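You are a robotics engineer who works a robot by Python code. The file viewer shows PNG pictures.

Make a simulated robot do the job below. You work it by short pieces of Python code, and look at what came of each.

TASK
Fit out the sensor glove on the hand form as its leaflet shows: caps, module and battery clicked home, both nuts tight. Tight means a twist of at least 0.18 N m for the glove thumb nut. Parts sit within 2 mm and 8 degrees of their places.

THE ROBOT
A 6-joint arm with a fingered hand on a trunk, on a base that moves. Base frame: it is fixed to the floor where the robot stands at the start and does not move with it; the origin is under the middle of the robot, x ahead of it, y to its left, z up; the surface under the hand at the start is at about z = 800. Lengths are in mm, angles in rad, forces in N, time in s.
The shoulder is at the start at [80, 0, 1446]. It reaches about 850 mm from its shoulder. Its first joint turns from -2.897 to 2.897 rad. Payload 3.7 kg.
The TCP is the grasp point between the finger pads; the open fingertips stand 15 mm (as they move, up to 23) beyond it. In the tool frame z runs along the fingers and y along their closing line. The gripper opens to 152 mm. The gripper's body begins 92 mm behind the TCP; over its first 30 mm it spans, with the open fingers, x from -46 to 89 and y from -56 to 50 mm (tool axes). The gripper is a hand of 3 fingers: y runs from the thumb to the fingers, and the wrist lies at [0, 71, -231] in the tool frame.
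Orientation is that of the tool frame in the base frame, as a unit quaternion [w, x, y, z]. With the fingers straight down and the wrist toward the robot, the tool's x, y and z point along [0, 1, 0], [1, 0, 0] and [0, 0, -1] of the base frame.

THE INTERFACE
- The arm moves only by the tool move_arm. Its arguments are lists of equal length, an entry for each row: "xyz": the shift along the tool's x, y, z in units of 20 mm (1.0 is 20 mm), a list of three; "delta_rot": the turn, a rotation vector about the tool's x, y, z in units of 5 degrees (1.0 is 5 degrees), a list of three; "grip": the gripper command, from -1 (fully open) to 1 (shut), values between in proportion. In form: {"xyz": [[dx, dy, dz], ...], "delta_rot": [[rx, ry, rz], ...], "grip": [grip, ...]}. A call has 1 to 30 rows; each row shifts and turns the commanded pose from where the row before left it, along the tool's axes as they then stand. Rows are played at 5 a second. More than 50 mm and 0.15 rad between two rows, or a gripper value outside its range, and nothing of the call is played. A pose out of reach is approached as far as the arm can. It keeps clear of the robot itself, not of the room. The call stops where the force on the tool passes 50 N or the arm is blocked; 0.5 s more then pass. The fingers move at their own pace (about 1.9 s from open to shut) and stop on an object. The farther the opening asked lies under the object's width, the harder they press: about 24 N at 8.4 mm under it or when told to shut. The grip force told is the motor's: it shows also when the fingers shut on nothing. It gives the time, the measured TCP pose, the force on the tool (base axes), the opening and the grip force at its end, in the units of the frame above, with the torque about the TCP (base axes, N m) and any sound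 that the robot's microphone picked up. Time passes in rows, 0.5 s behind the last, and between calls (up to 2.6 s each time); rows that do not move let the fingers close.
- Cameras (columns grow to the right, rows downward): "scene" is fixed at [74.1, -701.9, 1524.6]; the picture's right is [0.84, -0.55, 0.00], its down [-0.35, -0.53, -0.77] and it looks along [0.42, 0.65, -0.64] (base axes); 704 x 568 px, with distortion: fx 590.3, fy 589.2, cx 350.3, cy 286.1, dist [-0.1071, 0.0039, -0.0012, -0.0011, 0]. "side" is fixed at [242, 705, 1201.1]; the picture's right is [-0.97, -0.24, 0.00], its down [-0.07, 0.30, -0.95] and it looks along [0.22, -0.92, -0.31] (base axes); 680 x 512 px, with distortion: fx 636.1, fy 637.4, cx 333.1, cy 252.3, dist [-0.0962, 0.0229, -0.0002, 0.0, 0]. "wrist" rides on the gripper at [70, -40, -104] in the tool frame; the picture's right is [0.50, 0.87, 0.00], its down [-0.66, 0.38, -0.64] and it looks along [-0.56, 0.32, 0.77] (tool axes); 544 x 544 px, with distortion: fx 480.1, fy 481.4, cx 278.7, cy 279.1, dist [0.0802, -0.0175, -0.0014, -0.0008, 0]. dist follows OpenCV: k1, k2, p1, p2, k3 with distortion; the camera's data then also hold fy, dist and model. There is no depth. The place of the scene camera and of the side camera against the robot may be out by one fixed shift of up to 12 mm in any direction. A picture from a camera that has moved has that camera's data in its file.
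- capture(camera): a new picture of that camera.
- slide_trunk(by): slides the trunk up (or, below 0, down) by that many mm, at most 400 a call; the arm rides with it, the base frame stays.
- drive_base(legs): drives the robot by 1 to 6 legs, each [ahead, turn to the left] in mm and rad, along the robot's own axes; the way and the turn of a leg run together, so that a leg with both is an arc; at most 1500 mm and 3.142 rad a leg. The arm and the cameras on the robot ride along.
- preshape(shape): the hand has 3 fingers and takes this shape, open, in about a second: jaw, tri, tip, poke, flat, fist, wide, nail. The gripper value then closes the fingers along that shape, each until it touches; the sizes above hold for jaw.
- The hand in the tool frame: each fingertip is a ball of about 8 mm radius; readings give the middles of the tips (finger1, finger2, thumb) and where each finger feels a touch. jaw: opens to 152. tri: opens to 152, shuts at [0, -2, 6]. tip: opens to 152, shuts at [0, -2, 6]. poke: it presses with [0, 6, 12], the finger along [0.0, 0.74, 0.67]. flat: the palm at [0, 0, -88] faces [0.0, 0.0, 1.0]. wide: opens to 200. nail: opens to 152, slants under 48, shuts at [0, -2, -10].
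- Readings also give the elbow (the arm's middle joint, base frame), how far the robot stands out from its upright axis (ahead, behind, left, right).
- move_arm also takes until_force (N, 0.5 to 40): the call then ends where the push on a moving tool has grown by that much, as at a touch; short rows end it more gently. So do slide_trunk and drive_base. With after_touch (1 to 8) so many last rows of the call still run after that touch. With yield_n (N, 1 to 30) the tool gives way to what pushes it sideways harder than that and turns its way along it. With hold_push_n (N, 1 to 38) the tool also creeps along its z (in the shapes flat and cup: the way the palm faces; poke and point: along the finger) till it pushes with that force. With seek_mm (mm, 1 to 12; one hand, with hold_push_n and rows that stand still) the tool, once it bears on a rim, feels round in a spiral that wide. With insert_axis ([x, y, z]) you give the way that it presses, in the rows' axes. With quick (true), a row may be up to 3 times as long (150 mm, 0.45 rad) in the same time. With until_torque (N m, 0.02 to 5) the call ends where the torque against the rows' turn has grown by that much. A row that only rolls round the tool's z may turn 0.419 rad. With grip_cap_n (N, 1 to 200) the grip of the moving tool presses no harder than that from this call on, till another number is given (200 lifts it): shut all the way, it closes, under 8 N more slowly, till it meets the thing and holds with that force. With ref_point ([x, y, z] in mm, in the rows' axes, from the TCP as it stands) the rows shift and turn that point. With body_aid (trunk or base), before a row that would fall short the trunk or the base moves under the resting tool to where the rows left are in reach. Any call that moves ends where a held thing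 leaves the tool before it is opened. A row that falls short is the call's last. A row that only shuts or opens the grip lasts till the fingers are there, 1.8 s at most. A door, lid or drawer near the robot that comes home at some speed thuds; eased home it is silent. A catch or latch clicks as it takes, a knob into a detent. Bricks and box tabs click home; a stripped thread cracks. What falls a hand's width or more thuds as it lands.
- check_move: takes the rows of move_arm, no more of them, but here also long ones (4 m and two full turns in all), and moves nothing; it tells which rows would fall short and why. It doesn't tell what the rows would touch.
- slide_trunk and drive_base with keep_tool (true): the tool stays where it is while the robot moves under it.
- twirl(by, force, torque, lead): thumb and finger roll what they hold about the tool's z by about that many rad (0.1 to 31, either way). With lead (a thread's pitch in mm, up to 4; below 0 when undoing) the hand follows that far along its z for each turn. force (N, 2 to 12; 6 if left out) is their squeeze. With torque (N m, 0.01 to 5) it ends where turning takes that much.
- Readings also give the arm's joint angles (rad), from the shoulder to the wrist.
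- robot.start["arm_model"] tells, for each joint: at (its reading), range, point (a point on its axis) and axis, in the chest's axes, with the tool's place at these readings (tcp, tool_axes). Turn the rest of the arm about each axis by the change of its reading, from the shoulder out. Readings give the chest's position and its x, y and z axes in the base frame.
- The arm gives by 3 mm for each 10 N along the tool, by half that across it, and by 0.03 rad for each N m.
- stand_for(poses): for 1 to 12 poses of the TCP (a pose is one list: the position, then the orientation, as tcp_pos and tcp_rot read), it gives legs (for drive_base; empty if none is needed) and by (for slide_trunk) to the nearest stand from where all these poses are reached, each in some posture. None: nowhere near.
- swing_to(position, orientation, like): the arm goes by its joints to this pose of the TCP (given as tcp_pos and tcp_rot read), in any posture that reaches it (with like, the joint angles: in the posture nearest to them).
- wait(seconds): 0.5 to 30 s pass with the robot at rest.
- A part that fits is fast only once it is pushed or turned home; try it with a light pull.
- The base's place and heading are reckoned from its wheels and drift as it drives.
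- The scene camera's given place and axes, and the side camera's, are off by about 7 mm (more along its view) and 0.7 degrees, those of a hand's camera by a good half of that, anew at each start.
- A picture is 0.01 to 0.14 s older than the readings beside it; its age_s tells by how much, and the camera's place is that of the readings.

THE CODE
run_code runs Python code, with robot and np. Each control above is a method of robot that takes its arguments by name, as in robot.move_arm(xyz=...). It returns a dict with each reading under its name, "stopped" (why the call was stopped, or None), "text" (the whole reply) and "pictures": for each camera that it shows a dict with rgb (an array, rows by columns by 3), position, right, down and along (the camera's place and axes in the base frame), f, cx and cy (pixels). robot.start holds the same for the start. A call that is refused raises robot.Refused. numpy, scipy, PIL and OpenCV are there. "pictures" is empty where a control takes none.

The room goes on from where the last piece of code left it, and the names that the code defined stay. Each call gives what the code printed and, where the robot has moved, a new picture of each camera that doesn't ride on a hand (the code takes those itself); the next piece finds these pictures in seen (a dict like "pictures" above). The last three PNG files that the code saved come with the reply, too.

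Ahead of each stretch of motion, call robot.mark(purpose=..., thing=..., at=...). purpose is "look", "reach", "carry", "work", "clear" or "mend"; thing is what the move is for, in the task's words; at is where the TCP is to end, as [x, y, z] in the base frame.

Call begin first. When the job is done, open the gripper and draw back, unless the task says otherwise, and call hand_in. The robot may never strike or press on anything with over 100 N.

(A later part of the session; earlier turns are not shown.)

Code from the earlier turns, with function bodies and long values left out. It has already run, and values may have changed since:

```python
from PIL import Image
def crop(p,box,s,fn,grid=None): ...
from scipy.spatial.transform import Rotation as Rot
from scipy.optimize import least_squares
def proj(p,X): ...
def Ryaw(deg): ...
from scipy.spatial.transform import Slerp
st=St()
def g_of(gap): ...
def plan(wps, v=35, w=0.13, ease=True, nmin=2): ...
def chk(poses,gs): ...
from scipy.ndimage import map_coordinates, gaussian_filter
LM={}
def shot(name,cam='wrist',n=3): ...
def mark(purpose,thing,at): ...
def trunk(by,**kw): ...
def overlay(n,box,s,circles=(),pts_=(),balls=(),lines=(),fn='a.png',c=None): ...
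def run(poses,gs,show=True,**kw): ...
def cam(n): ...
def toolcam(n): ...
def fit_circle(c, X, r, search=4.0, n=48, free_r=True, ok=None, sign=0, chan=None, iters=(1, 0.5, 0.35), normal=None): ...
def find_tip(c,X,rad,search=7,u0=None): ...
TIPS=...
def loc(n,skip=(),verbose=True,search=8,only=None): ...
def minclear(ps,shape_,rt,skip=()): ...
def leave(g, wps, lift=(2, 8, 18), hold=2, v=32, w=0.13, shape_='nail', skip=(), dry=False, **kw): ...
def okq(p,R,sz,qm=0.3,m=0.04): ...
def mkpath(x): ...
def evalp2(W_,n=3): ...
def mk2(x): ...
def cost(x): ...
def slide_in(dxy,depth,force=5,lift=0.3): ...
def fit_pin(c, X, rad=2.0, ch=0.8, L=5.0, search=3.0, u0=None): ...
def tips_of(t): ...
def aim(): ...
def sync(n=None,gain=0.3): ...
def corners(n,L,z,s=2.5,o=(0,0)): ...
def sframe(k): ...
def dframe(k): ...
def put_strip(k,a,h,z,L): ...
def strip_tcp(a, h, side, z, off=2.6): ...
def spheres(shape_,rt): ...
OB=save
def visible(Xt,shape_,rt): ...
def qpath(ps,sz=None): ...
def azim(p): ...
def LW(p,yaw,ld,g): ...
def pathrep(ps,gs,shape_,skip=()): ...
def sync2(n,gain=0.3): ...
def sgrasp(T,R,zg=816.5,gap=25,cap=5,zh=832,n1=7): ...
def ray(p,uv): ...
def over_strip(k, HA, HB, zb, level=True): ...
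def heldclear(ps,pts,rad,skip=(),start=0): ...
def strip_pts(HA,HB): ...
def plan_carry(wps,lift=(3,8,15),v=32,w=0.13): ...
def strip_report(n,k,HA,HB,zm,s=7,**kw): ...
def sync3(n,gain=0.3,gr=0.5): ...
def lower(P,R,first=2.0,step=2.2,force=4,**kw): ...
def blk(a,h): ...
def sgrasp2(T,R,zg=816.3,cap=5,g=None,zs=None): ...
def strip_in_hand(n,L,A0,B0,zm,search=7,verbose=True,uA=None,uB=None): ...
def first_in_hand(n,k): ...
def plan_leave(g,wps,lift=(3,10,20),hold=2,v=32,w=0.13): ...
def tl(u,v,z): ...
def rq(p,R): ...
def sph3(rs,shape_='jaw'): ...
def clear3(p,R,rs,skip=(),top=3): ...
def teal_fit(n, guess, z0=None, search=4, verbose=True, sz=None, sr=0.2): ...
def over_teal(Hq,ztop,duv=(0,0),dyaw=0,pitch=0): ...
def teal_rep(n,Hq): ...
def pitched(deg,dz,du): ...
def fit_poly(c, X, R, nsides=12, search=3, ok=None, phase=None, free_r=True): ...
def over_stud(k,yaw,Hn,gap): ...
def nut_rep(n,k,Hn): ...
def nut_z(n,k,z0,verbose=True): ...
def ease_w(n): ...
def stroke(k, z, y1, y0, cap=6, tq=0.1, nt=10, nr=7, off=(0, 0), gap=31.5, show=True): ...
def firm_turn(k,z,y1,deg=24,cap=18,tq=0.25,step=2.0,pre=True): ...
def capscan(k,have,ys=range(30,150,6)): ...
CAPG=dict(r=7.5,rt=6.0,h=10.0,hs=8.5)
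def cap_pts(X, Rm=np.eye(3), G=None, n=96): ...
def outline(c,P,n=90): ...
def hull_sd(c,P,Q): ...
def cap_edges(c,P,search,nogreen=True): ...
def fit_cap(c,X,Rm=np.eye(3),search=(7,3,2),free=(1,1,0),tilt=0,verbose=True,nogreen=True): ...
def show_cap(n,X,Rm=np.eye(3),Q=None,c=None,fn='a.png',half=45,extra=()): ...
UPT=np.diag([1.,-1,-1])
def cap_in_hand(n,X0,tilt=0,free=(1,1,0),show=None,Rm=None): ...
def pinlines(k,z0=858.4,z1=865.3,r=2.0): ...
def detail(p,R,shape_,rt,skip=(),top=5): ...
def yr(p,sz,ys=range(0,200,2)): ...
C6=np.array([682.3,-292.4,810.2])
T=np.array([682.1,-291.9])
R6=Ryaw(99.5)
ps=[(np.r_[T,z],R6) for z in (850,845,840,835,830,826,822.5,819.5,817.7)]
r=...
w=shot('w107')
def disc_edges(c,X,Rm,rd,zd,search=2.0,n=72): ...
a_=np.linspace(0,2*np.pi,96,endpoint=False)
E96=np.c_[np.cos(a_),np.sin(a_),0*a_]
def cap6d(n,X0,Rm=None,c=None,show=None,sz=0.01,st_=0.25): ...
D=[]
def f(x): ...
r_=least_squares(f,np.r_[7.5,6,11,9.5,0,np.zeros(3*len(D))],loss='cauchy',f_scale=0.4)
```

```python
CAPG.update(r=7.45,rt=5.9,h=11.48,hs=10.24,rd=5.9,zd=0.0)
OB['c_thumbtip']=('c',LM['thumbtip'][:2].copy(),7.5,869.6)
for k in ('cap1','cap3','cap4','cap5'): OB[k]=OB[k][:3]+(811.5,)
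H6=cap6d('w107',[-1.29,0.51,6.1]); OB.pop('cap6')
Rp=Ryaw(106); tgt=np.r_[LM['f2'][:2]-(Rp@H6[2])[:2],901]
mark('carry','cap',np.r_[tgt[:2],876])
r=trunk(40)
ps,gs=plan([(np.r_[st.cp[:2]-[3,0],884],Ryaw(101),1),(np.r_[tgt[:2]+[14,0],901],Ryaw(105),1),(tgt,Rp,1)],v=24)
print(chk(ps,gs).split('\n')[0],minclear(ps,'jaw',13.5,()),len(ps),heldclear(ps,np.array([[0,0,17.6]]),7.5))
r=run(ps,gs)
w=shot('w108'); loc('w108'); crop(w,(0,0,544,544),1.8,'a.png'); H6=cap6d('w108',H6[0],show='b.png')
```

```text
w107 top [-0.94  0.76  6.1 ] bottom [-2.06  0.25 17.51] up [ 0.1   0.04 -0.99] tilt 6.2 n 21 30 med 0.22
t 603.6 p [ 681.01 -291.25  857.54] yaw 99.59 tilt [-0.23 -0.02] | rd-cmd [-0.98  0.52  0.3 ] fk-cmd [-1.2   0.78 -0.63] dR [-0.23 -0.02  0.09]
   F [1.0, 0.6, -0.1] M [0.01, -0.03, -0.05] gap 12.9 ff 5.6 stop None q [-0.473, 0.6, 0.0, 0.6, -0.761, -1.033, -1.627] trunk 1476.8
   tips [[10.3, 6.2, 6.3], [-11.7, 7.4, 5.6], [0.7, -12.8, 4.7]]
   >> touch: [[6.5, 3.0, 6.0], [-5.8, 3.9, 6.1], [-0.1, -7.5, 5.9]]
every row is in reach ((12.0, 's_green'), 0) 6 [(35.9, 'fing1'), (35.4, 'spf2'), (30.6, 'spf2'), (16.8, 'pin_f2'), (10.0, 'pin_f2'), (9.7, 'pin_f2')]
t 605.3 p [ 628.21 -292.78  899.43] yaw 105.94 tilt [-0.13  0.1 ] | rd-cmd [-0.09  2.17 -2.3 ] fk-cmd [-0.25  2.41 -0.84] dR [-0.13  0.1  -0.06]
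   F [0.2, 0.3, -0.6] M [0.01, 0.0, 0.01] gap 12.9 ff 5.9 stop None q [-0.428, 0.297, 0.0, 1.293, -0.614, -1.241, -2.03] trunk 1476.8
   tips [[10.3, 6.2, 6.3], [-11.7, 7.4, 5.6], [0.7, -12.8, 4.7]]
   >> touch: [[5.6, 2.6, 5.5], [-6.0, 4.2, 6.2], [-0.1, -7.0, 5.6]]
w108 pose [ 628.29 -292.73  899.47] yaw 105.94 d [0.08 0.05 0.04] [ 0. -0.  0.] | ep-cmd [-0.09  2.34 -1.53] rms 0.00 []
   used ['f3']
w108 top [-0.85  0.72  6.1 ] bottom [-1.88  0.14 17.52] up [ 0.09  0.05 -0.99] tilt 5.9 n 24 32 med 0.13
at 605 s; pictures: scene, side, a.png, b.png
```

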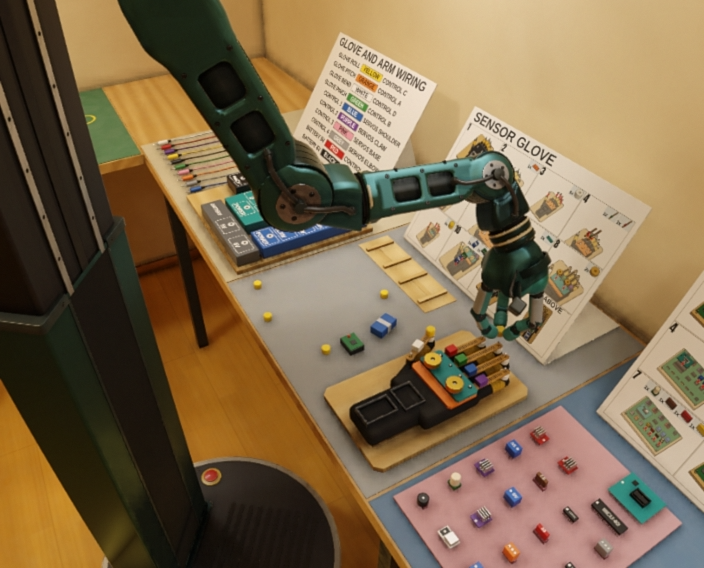

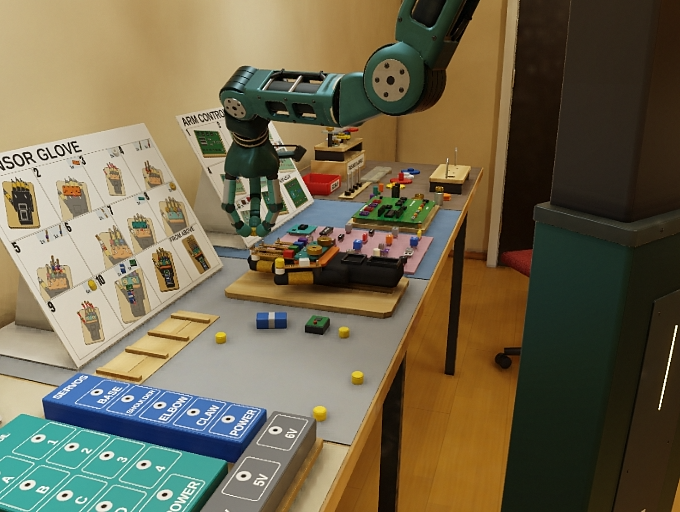

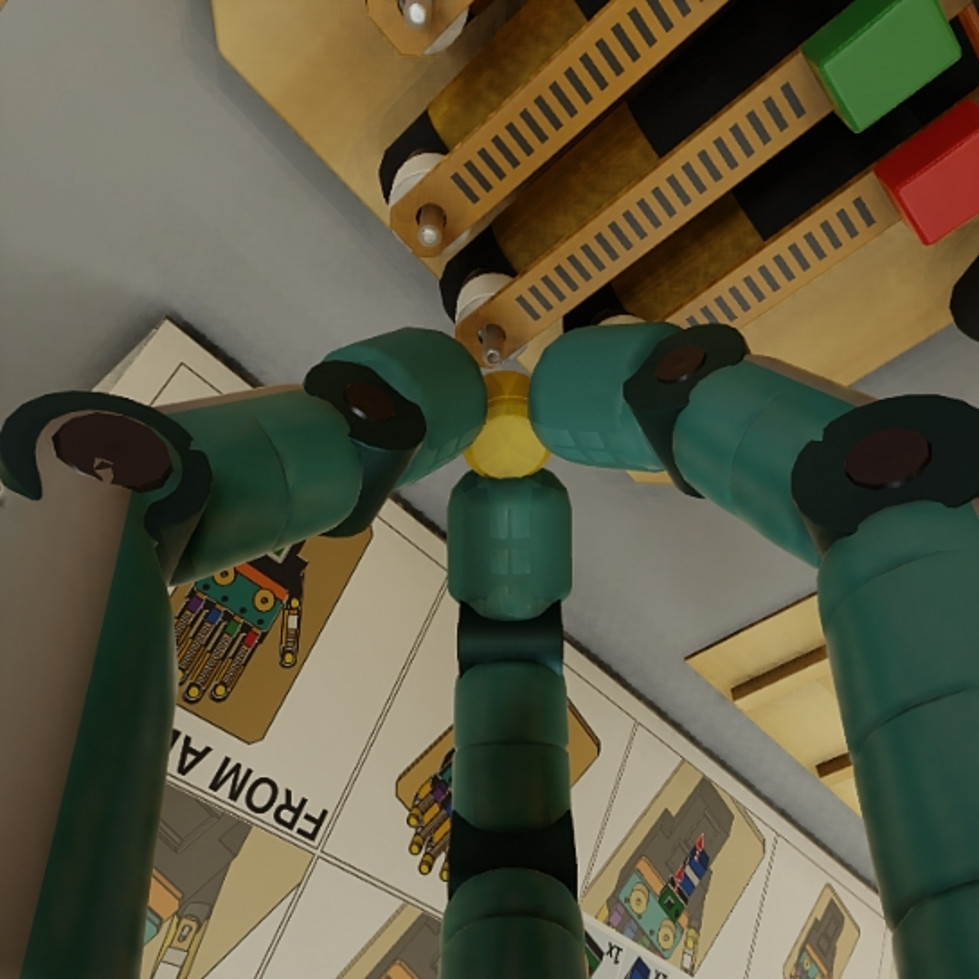

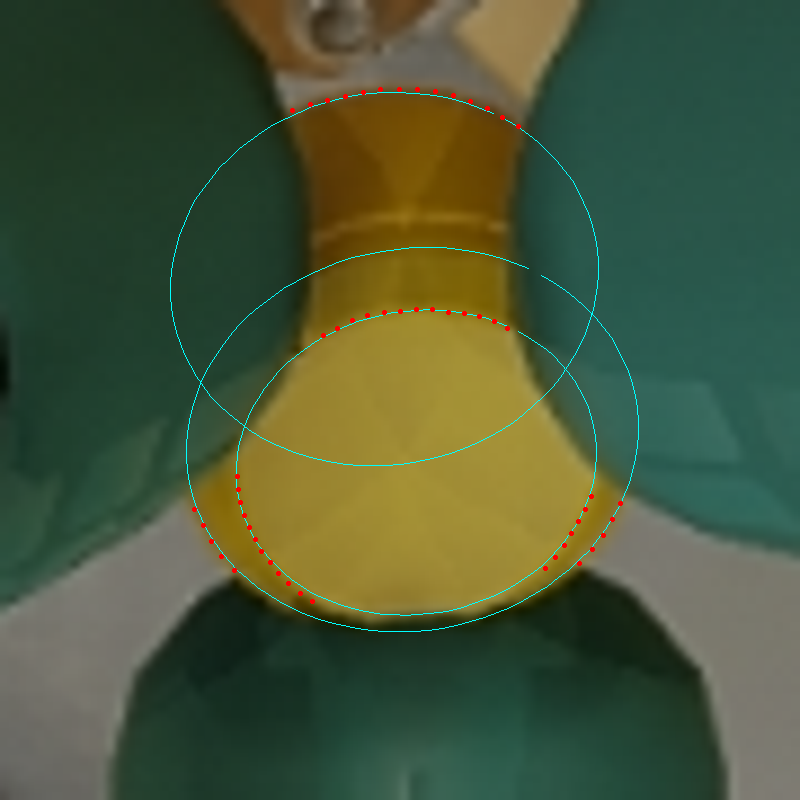

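```python
c=cam('w108')
for k in ('f2','f3','f4'):
    f=fit_circle(c,LM[k]-[0,0,0.9],1.95,search=2.5,n=32); print(k,proj(c,LM[k])[0],find_tip(c,LM[k],1.3,4), None if f is None else (f[1]-LM[k],f[2],f[3]))
ims=[]
for k in ('f2','f3','f4'):
    u=proj(c,LM[k])[0].round().astype(int); ims.append(overlay('w108',(u[0]-16,u[1]-22,u[0]+16,u[1]+14),14,lines=pinlines(k),circles=[(LM[k],1.3)],fn=None))
W=Image.new('RGB',(448*3,504)); [W.paste(im,(448*i,0)) for i,im in enumerate(ims)]; W.save('a.png')
```

```text
f2 [273.68 197.42] (array([272.36, 195.13]), np.float64(15.682556708789534)) (array([-0.29,  0.05, -0.9 ]), np.float64(2.353218769986116), np.float64(0.5))
f3 [237.71 129.83] (array([237.71, 129.82]), np.float64(53.24919675074955)) (array([ 0.54,  0.01, -0.9 ]), np.float64(1.5267412168427725), np.float64(0.59375))
f4 [231.12   6.25] None (array([-0.47, -0.54, -0.9 ]), np.float64(2.1548117720225255), np.float64(0.3125))
at 605 s; pictures: a.png
```

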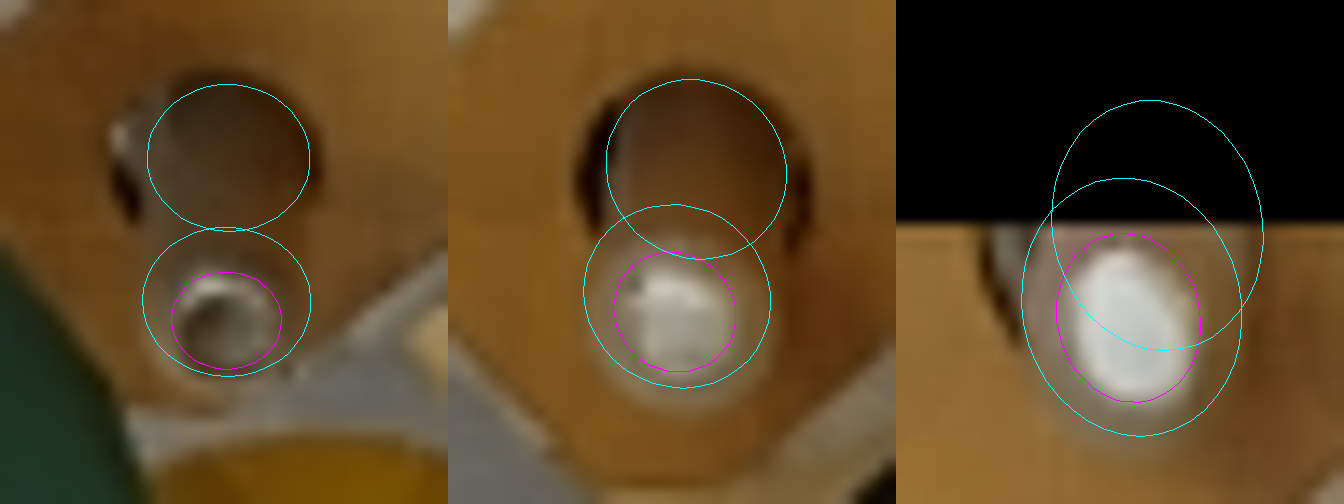

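```python
def upright(H,yaw,frac=0.85):
    R=Ryaw(yaw); u=R@H[1][:,2]; ax=np.cross(u,[0,0,1]); return Rot.from_rotvec(frac*ax/max(np.linalg.norm(ax),1e-9)*np.arcsin(np.linalg.norm(ax))).as_matrix()@R
def cap_rows(H,k,R,zs,ramp=3):
    sl=Slerp([0,1],Rot.from_matrix([st.cR,R])); out=[]; b0=st.cp+st.cR@H[2]
    for i,z in enumerate(zs):
        t=min(1,(i+1)/ramp); Ri=sl(t).as_matrix(); t2=min(1,(i+1)/2); xy=b0[:2]*(1-t2)+LM[k][:2]*t2
        out.append((np.r_[xy,z]-Ri@H[2],Ri))
    return out
sync3('w108'); Rp=upright(H6,106)
ps=cap_rows(H6,'f2',Rp,(879,875.5,872,869.3,867.3,865.3,863.3,861.3,859.5,858))
print(chk(ps,[1]*len(ps)).split('\n')[0],detail(*ps[-1],'jaw',13,skip=('pin_f2',)))
r=run(ps,[1]*len(ps),until_force=4)
w=shot('w109'); loc('w109'); crop(w,(100,50,460,410),2.6,'a.png'); H=cap6d('w109',H6[0],show='b.png'); print('cap bottom',w['ep']+w['eR']@H[2])
```

```text
seen-aim [ 0.19  1.67 -0.65]
every row is in reach [(1.9, 's_green', 7), (2.5, 's_blue', 14), (3.7, 'pin_f3', 14), (4.4, 'spf2', 7), (5.2, 'spf3', 14)]
t 607.7 p [ 630.73 -295.39  880.93] yaw 105.98 tilt [1.21 4.79] | rd-cmd [0.75 0.14 4.81] fk-cmd [ 0.68 -0.37  5.87] dR [ 0.05 -0.06  0.07]
   F [0.7, -0.4, 0.9] M [0.0, -0.03, 0.03] gap 13.0 ff 5.9 stop stopped in row 10: the force on the tool changed by as much as was asked; the commanded pose now lies on the row's line, as far along as the tool got q [-0.424, 0.384, 0.0, 1.093, -0.621, -1.21, -2.019] trunk 1476.8
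   tips [[10.7, 6.9, 6.3], [-11.0, 6.6, 5.2], [0.7, -12.8, 4.7]]
   >> touch: [[5.9, 3.9, 5.4], [-5.9, 3.5, 5.1], [0.1, -6.8, 4.6]]
   >> stopped in row 10: the force on the tool changed by as much as was asked; the commanded pose now lies on the row's line, as far along as the tool got
   (resync)
w109 pose [ 630.78 -295.51  880.68] yaw 106.00 d [ 0.05 -0.12 -0.25] [0.   0.   0.02] | ep-cmd [ 0.05 -0.12 -0.25] rms 0.05 []
   used ['f3', 'f4']
w109 top [-0.56  0.86  6.1 ] bottom [-2.08  0.9  17.48] up [ 0.13 -0.   -0.99] tilt 7.6 n 25 36 med 0.16
cap bottom [ 631.06 -293.7   863.15]
at 608 s; pictures: scene, side, a.png, b.png
```

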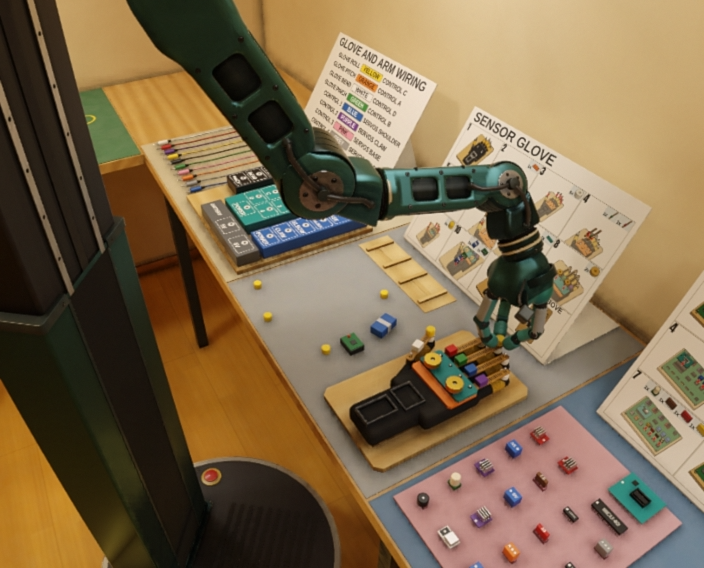

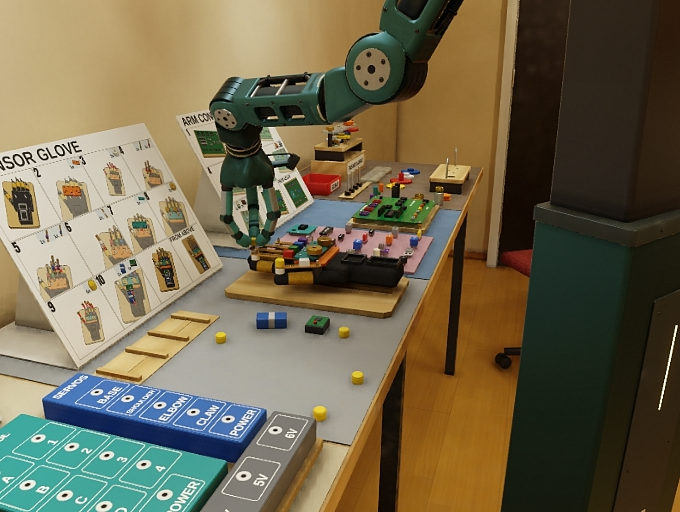

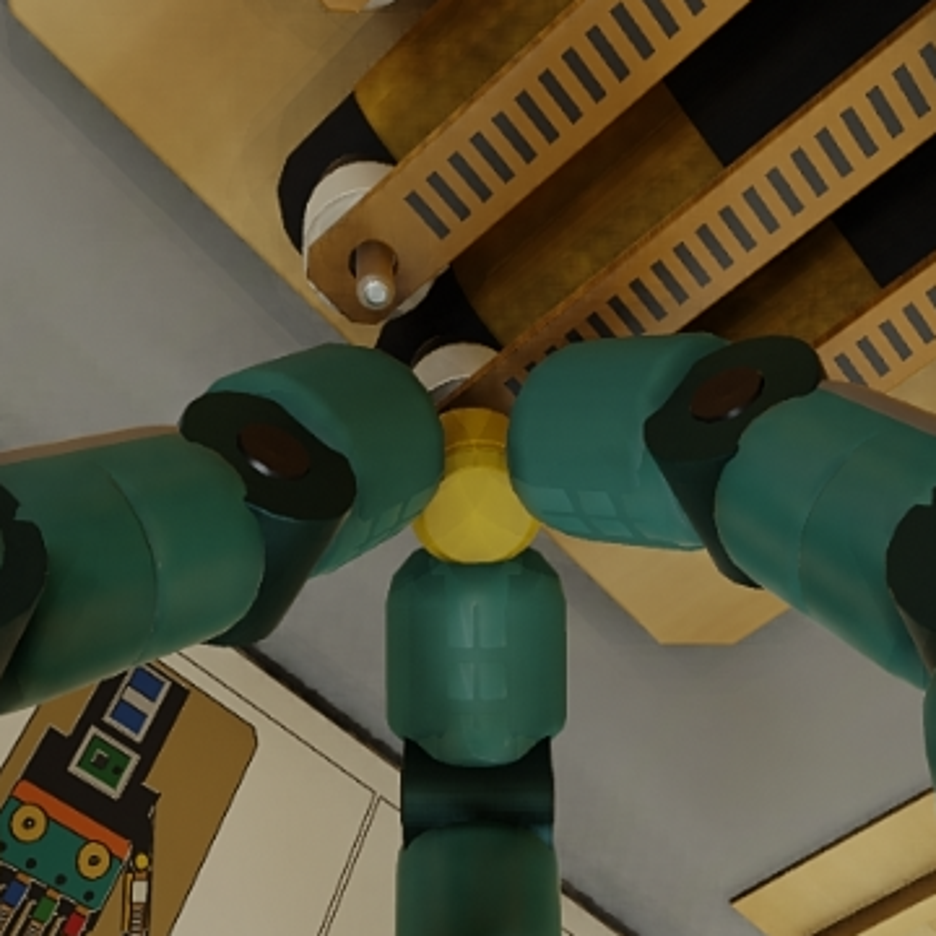

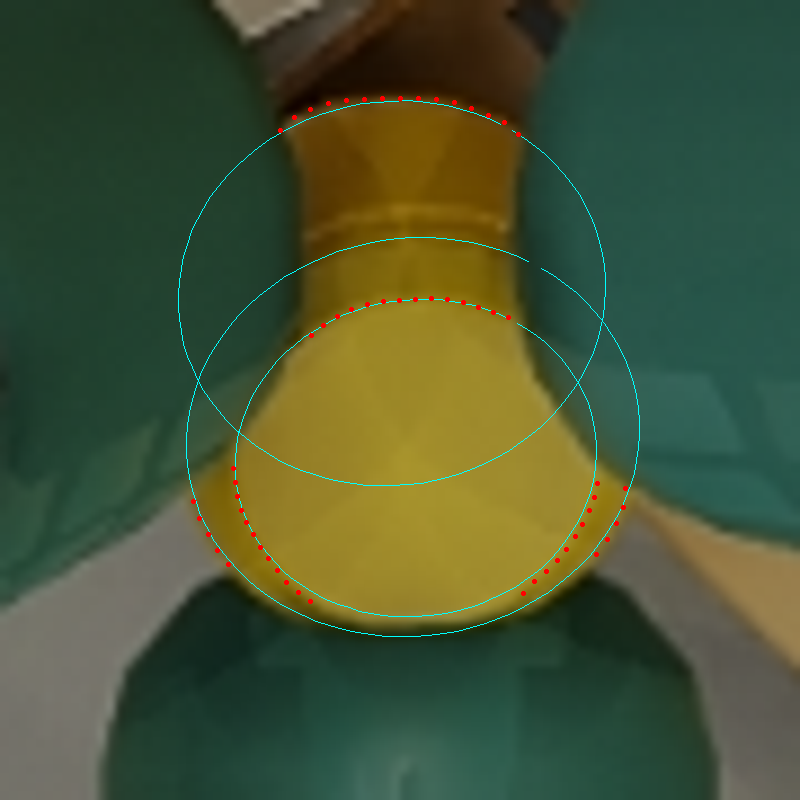

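```python
sync(); print(st.cp); st.cR=Rp.copy()
p0=st.cp.copy(); d=np.array([-0.6,-0.35,0])
ps=[(p0+d*min(1,(i+1)/2)-[0,0,h],Rp) for i,h in enumerate((0.7,1.8,3.0,4.2,5.4))]
r=run(ps,[1]*len(ps),until_force=7)
w=shot('w110'); loc('w110'); crop(w,(100,50,460,410),2.6,'a.png'); H=cap6d('w110',H6[0],show='b.png'); print('cap bottom',w['ep']+w['eR']@H[2],'up',w['eR']@H[1][:,2])
```

```text
[ 630.22 -295.7   880.55]
t 609.2 p [ 629.99 -295.64  876.18] yaw 106.10 tilt [1.11 4.66] | rd-cmd [0.55 0.92 1.05] fk-cmd [ 0.19 -0.1   1.02] dR [-0.04 -0.19  0.19]
   F [2.1, 1.6, 2.0] M [-0.01, 0.01, -0.03] gap 12.7 ff 5.6 stop None q [-0.422, 0.386, 0.0, 1.07, -0.625, -1.192, -2.007] trunk 1476.6
   tips [[10.5, 6.5, 6.8], [-12.2, 7.1, 5.9], [0.7, -12.8, 4.7]]
   >> touch: [[5.6, 4.4, 6.5], [-7.6, 4.6, 5.1], [0.3, -7.3, 5.3]]
w110 pose [ 630.16 -295.31  875.52] yaw 106.13 d [ 0.17  0.32 -0.66] [-0.08 -0.01  0.03] | ep-cmd [0.54 0.73 0.38] rms 0.39 []
   used ['f1', 'f3', 'f4']
w110 top [-1.25  1.54  6.1 ] bottom [-2.96  0.96 17.44] up [ 0.15  0.05 -0.99] tilt 9.0 n 23 37 med 0.17
cap bottom [ 631.32 -293.25  857.97] up [-0.08 -0.01  1.  ]
at 609 s; pictures: scene, side, a.png, b.png
```

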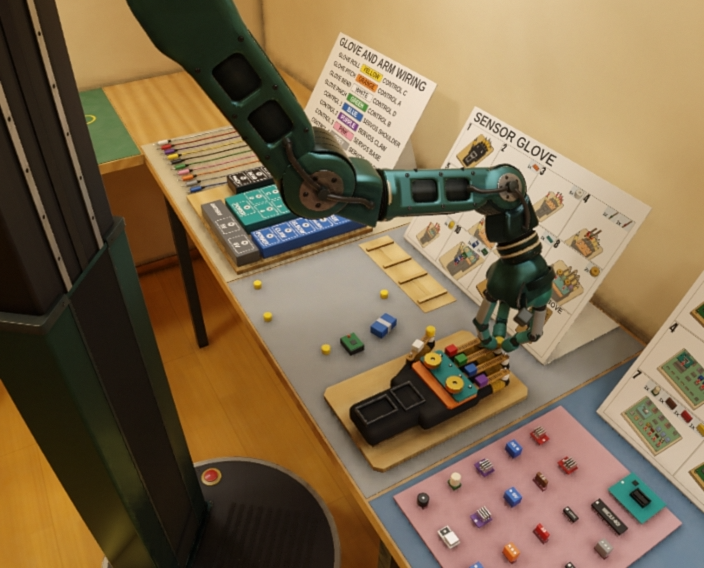

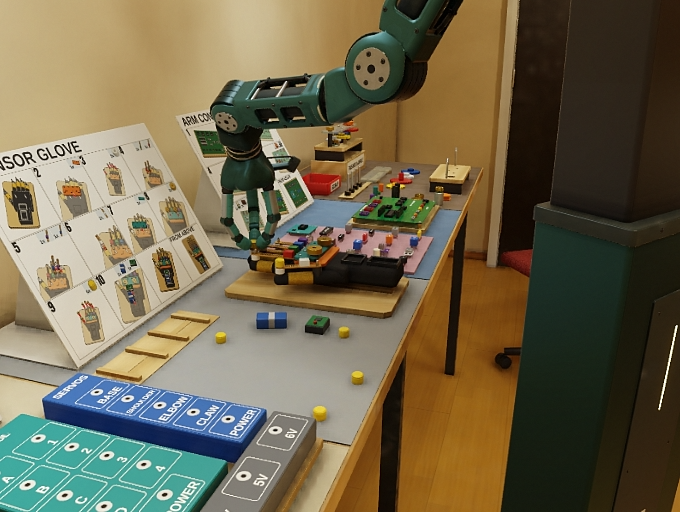

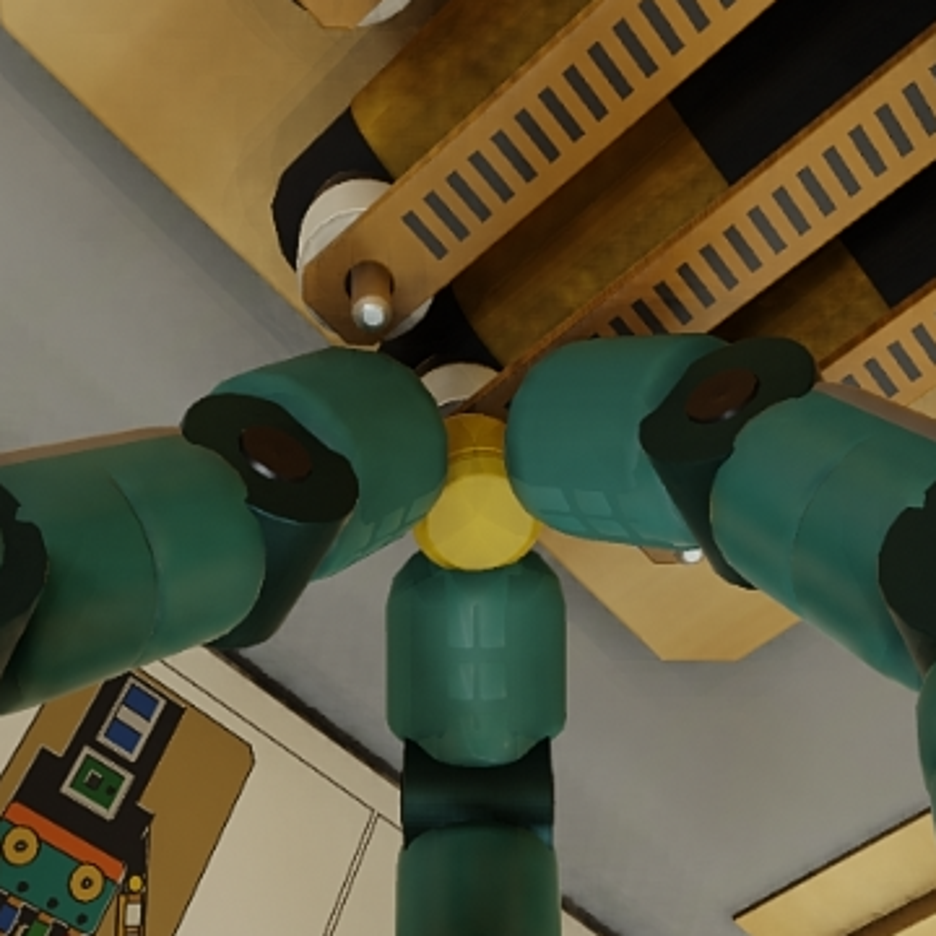

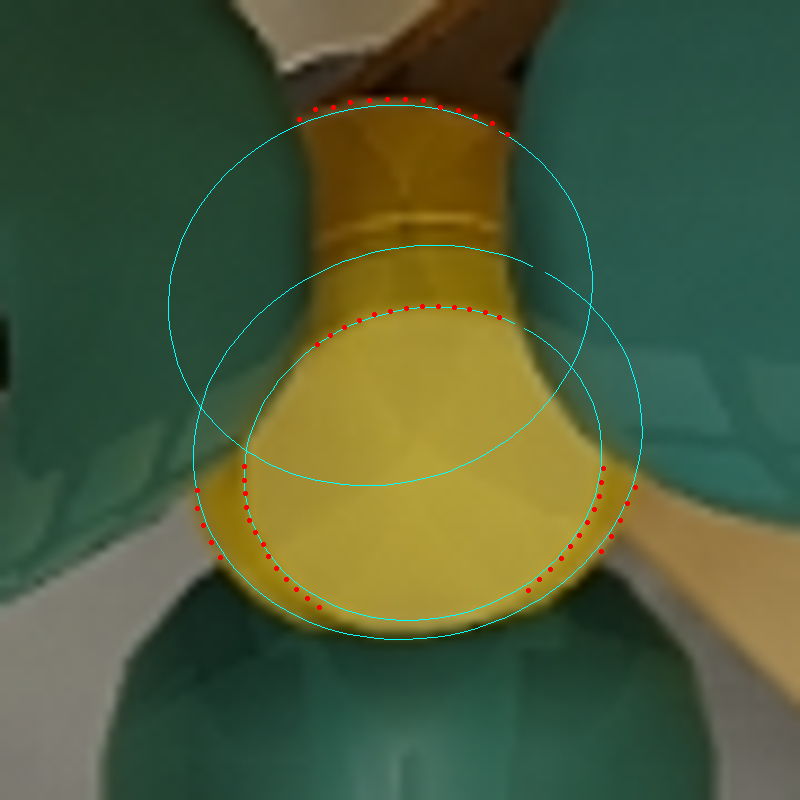

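```python
mark('work','cap',np.r_[st.cp[:2],873])
p0=st.cp.copy()+[0.7,0.5,0]; ps=[(p0,Rp)]+[(p0-[0,0,d],Rp) for d in (0.5,1.5,2.7,3.9,5.1,6.3,7.3)]
r=run(ps,[1]*len(ps),until_force=13,grip_cap_n=18)
w=shot('w111'); loc('w111'); crop(w,(100,50,460,410),2.6,'a.png')
```

```text
t 611.3 p [ 631.23 -295.97  871.08] yaw 106.21 tilt [1.1  4.66] | rd-cmd [ 1.04 -0.09  3.85] fk-cmd [ 0.78 -0.76  2.61] dR [-0.04 -0.19  0.3 ]
   F [-1.7, 2.0, 9.8] M [0.01, 0.05, 0.01] gap 13.1 ff 17.9 stop None q [-0.424, 0.398, 0.0, 1.031, -0.634, -1.173, -1.99] trunk 1475.7
   tips [[9.7, 5.7, 4.2], [-11.4, 7.0, 4.8], [-0.1, -10.7, 5.3]]
   >> touch: [[6.7, 4.4, 5.1], [-7.2, 4.3, 3.7], [-0.9, -6.4, 4.0]]
   >> heard: snap
w111 pose [ 630.38 -295.41  871.31] yaw 106.24 d [-0.85  0.56  0.23] [-0.05 -0.    0.03] | ep-cmd [0.06 0.14 3.46] rms 0.31 []
   used ['f1', 'f3', 'f4']
at 611 s; pictures: scene, side, a.png
```

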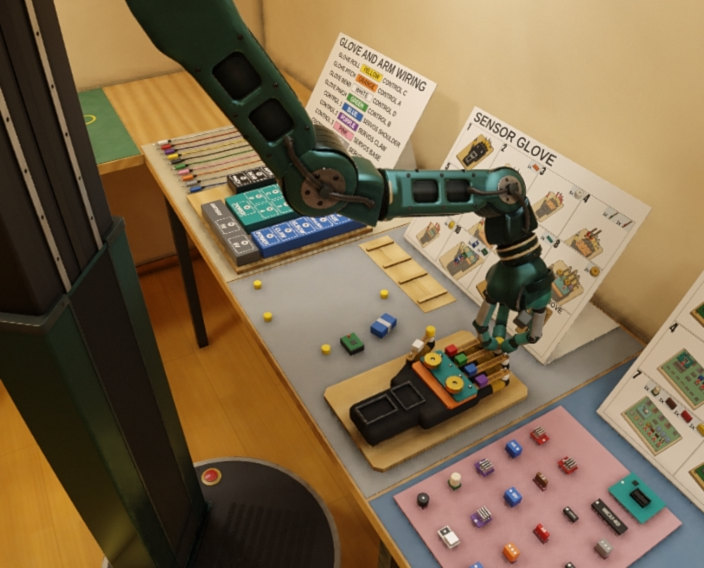

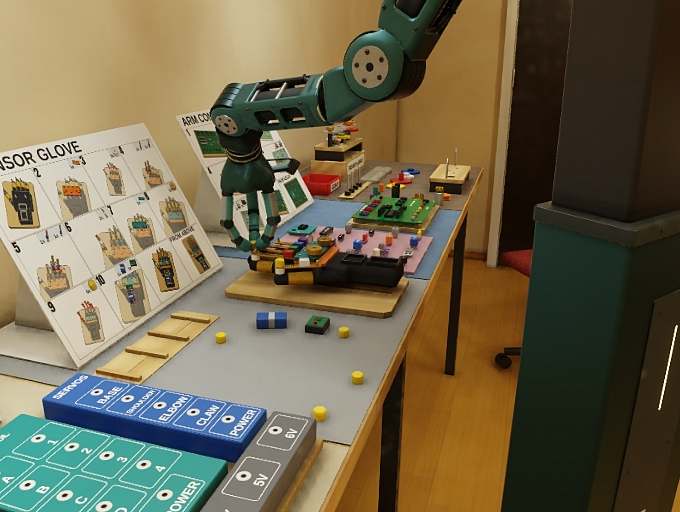

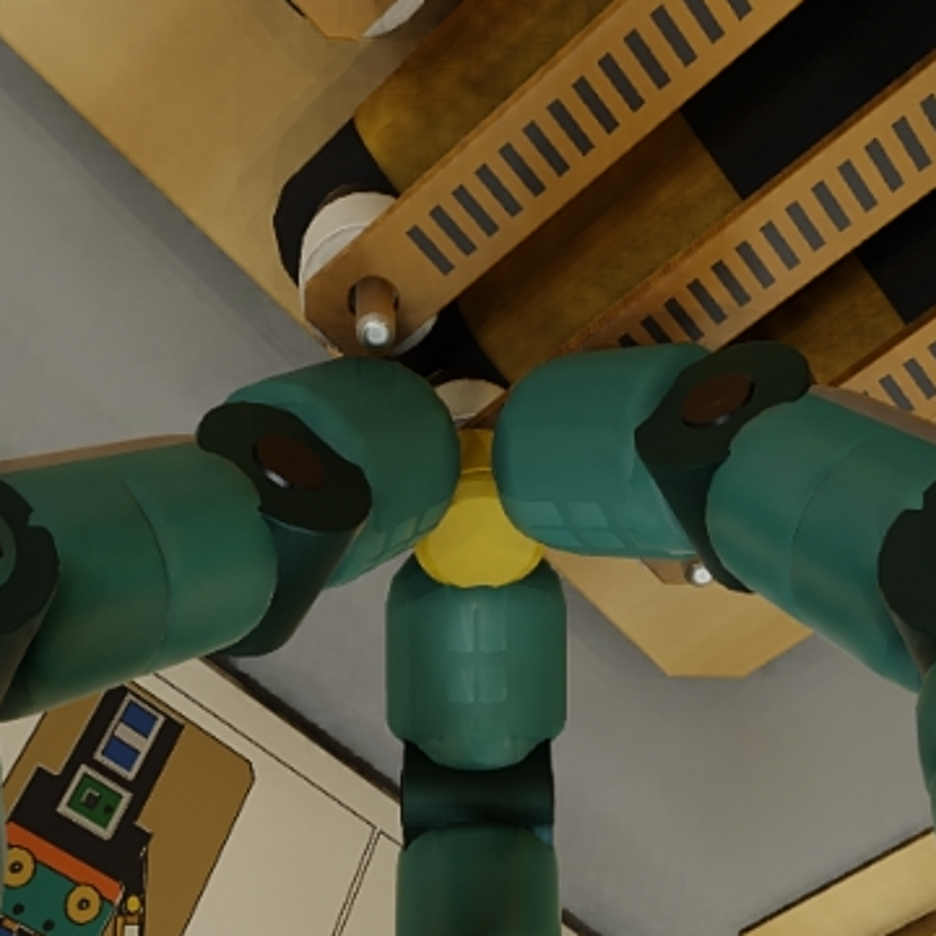

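```python
def pull(up=8.6,force=12.5):
    p0=st.cp.copy(); R=st.cR.copy(); ps=[(p0+[0,0,up*f],R) for f in (0.3,0.58,0.8,0.92,1.0)]
    return run(ps,[1]*len(ps),until_force=force)
r=pull()
def capped(k): TIPS.pop(k,None); OB['c_'+k]=('c',LM[k][:2].copy(),7.5,869.6)
capped('f2')
def pscan(k,ys,zp=872,zr=875.5):
    for y in ys: print(k,y,okq(np.r_[LM[k][:2],872],Ryaw(y),1476),detail(np.r_[LM[k][:2],zp],Ryaw(y),'jaw',12,skip=('pin_'+k,),top=3),detail(np.r_[LM[k][:2],zr],Ryaw(y),'jaw',17.5,skip=('pin_'+k,),top=2))
pscan('f3',range(40,110,5)); pscan('f1',range(30,110,6))
for y in range(50,120,10): print(y,detail(np.array([589.8,-47.1,816.5]),Ryaw(y),'jaw',18,skip=('cap1',),top=2))
```

```text
t 612.8 p [ 630.38 -295.46  874.66] yaw 105.98 tilt [1.2 4.9] | rd-cmd [ 0.35  0.11 -2.35] fk-cmd [-0.21  0.06 -1.23] dR [0.04 0.05 0.07]
   F [0.5, -0.3, -3.1] M [0.01, -0.04, -0.03] gap 12.5 ff 18.3 stop None q [-0.424, 0.389, 0.0, 1.061, -0.627, -1.19, -2.002] trunk 1476.7
   tips [[10.2, 5.7, 4.8], [-11.4, 7.0, 4.8], [-0.2, -12.0, 4.9]]
   >> touch: [[5.6, 3.1, 5.0], [-7.2, 3.7, 4.6], [0.2, -7.3, 4.8]]
f3 40 True [(-4.2, 'c_f2', 1), (-1.4, 's_blue', 14), (-0.5, 's_green', 0)] [(-4.6, 'c_f2', 0), (1.1, 'pin_f4', 15)]
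f3 45 True [(-2.7, 'c_f2', 1), (-1.0, 's_blue', 14), (-0.3, 's_green', 0)] [(-3.0, 'c_f2', 0), (1.0, 'pin_f4', 15)]
f3 50 True [(-1.1, 'c_f2', 1), (-0.6, 's_blue', 14), (-0.0, 's_green', 0)] [(-1.3, 'c_f2', 0), (1.2, 'pin_f4', 15)]
f3 55 True [(-0.2, 's_blue', 14), (0.3, 's_green', 0), (0.6, 'c_f2', 1)] [(0.3, 'c_f2', 0), (1.4, 's_green', 0)]
f3 60 True [(-0.3, 's_blue', 0), (0.7, 's_green', 0), (1.8, 'spf3', 14)] [(1.5, 's_green', 0), (2.0, 'c_f2', 0)]
f3 65 True [(-0.7, 's_blue', 0), (1.2, 's_green', 0), (1.7, 'spf3', 0)] [(1.8, 's_green', 0), (3.6, 'c_f2', 0)]
f3 70 True [(-1.1, 's_blue', 0), (1.7, 'spf3', 0), (1.8, 's_green', 0)] [(2.2, 's_green', 0), (4.0, 's_blue', 0)]
f3 75 True [(-1.5, 's_blue', 0), (1.7, 'spf3', 0), (2.4, 's_green', 0)] [(2.7, 's_green', 0), (3.3, 's_blue', 0)]
f3 80 True [(-1.9, 's_blue', 0), (1.7, 'spf3', 0), (2.3, 'c_f2', 7)] [(2.4, 'c_f2', 7), (2.7, 's_blue', 0)]
f3 85 True [(-2.1, 's_blue', 0), (1.0, 'c_f2', 8), (1.7, 'spf3', 0)] [(0.7, 'c_f2', 7), (2.1, 's_blue', 0)]
f3 90 True [(-2.3, 's_blue', 0), (-0.7, 'c_f2', 8), (1.7, 'spf3', 0)] [(-0.9, 'c_f2', 7), (1.6, 's_blue', 0)]
f3 95 True [(-2.4, 'c_f2', 8), (-2.3, 's_blue', 0), (1.7, 'spf3', 0)] [(-2.6, 'c_f2', 7), (1.3, 's_blue', 0)]
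f3 100 True [(-3.9, 'c_f2', 8), (-2.3, 's_blue', 0), (1.7, 'spf3', 0)] [(-4.2, 'c_f2', 7), (1.2, 's_blue', 0)]
f3 105 True [(-5.3, 'c_f2', 8), (-2.3, 's_blue', 0), (1.3, 'pin_f2', 8)] [(-5.8, 'c_f2', 7), (0.5, 'pin_f2', 7)]
f1 30 True [(-2.1, 's_red', 14), (-1.8, 'c_f2', 8), (1.9, 'spf1', 0)] [(-1.6, 'c_f2', 7), (2.2, 's_red', 14)]
f1 36 True [(-1.7, 's_red', 14), (0.2, 'c_f2', 8), (1.9, 'spf1', 0)] [(0.3, 'c_f2', 7), (3.0, 's_green', 14)]
f1 42 True [(-1.3, 's_red', 14), (1.9, 's_green', 14), (1.9, 'spf1', 0)] [(2.3, 'c_f2', 7), (2.3, 's_green', 14)]
f1 48 True [(-0.8, 's_red', 14), (1.2, 's_green', 14), (1.9, 'spf1', 14)] [(1.8, 's_green', 14), (4.3, 'c_f2', 7)]
f1 54 True [(-0.3, 's_red', 14), (0.6, 's_green', 14), (1.9, 'spf1', 7)] [(1.5, 's_green', 14), (5.4, 's_red', 14)]
f1 60 True [(-0.3, 's_red', 0), (0.1, 's_green', 14), (1.9, 'spf1', 14)] [(1.3, 's_green', 14), (5.3, 's_red', 0)]
f1 66 True [(-0.8, 's_red', 0), (-0.3, 's_green', 14), (1.9, 'spf1', 7)] [(1.2, 's_green', 14), (4.3, 'c_f2', 14)]
f1 72 True [(-1.3, 's_red', 0), (-0.5, 's_green', 14), (1.9, 'spf1', 0)] [(1.2, 's_green', 14), (2.3, 'c_f2', 14)]
f1 78 True [(-1.7, 's_red', 0), (-0.7, 's_green', 14), (0.2, 'c_f2', 15)] [(0.3, 'c_f2', 14), (1.2, 's_green', 14)]
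f1 84 True [(-2.1, 's_red', 0), (-1.8, 'c_f2', 15), (-0.8, 's_green', 14)] [(-1.6, 'c_f2', 14), (1.2, 's_green', 14)]
f1 90 True [(-3.6, 'c_f2', 15), (-2.3, 's_red', 0), (-0.8, 's_green', 14)] [(-3.5, 'c_f2', 14), (1.2, 's_green', 14)]
f1 96 True [(-5.2, 'c_f2', 15), (-2.3, 's_red', 0), (-0.7, 's_green', 14)] [(-5.2, 'c_f2', 14), (1.1, 'pin_f2', 14)]
f1 102 True [(-6.2, 'c_f2', 15), (-2.3, 's_red', 0), (-0.5, 's_green', 14)] [(-6.7, 'c_f2', 14), (-0.4, 'pin_f2', 14)]
f1 108 True [(-6.6, 'c_f2', 15), (-2.3, 's_red', 0), (-1.0, 'pin_f2', 15)] [(-7.8, 'c_f2', 14), (-1.4, 'pin_f2', 14)]
50 [(9.4, 'mat', 8), (15.1, 'rail1', 9)]
60 [(9.4, 'mat', 8), (12.0, 'rail1', 9)]
70 [(9.8, 'mat', 8), (10.8, 'rail1', 9)]
80 [(10.9, 'mat', 8), (11.8, 'rail1', 9)]
90 [(12.5, 'mat', 8), (13.7, 'rail1', 9)]
100 [(14.8, 'mat', 8), (16.9, 'rail1', 9)]
110 [(17.7, 'mat', 8), (21.0, 'rail1', 8)]
at 613 s; pictures: scene, side
```

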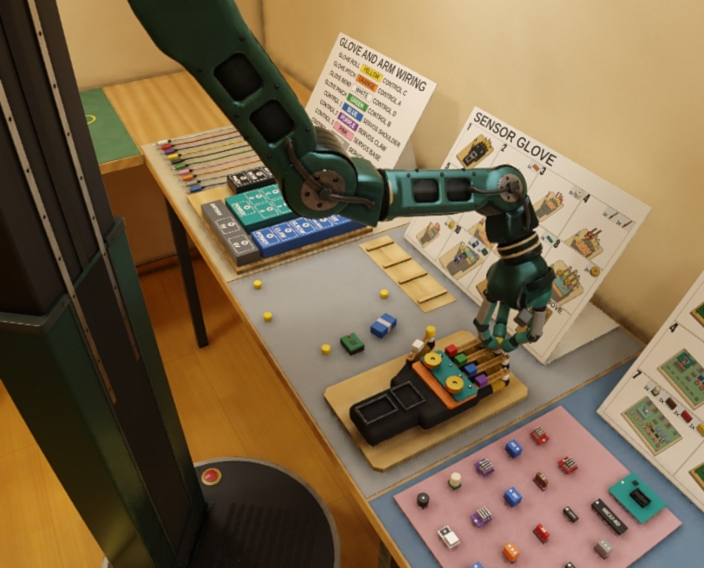

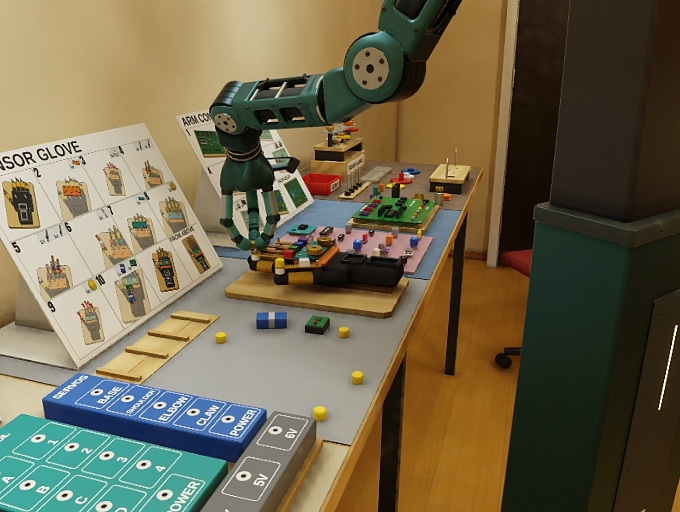

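```python
sync(); st.cR=Rp.copy()
C1=np.array([589.8,-47.1,811.5]); mark('reach','cap',np.r_[C1[:2],842])
wps=[((618,-245,910),Ryaw(101),g_of(20)),((594,-80,872),Ryaw(87),g_of(20)),(np.r_[C1[:2],842],Ryaw(85),g_of(20))]
r=leave(g_of(20),wps,shape_='jaw',lift=(3,10,19),skip=('c_f2','pin_f2'),grip_cap_n=6)
w=shot('w112'); crop(w,(0,0,544,544),1.8,'a.png')
c=cam('w112'); X,Rm,Q=fit_cap(c,C1); show_cap('w112',X,Rm,Q,fn='b.png')
```

```text
16 every row is in reach ((2.9, 'pin_f3'), 0)
t 617.1 p [588.05 -44.69 843.51] yaw 85.25 tilt [-0.12 -0.11] | rd-cmd [-1.5   2.63  1.8 ] fk-cmd [-2.    2.19  1.21] dR [-0.12 -0.11  0.25]
   F [-0.6, -0.2, -0.6] M [0.02, 0.0, -0.01] gap 18.8 ff 0.1 stop None q [-1.079, 0.328, 0.0, 1.021, -0.623, -1.679, -1.08] trunk 1477.0
   tips [[15.0, 8.3, 5.6], [-14.9, 9.8, 5.7], [0.0, -18.0, 7.2]]
cap top [590.   -47.31 811.5 ] up [-0.  0.  1.] n 76 good 76 rms 0.11 grow px 0.01
at 617 s; pictures: scene, side, a.png, b.png
```

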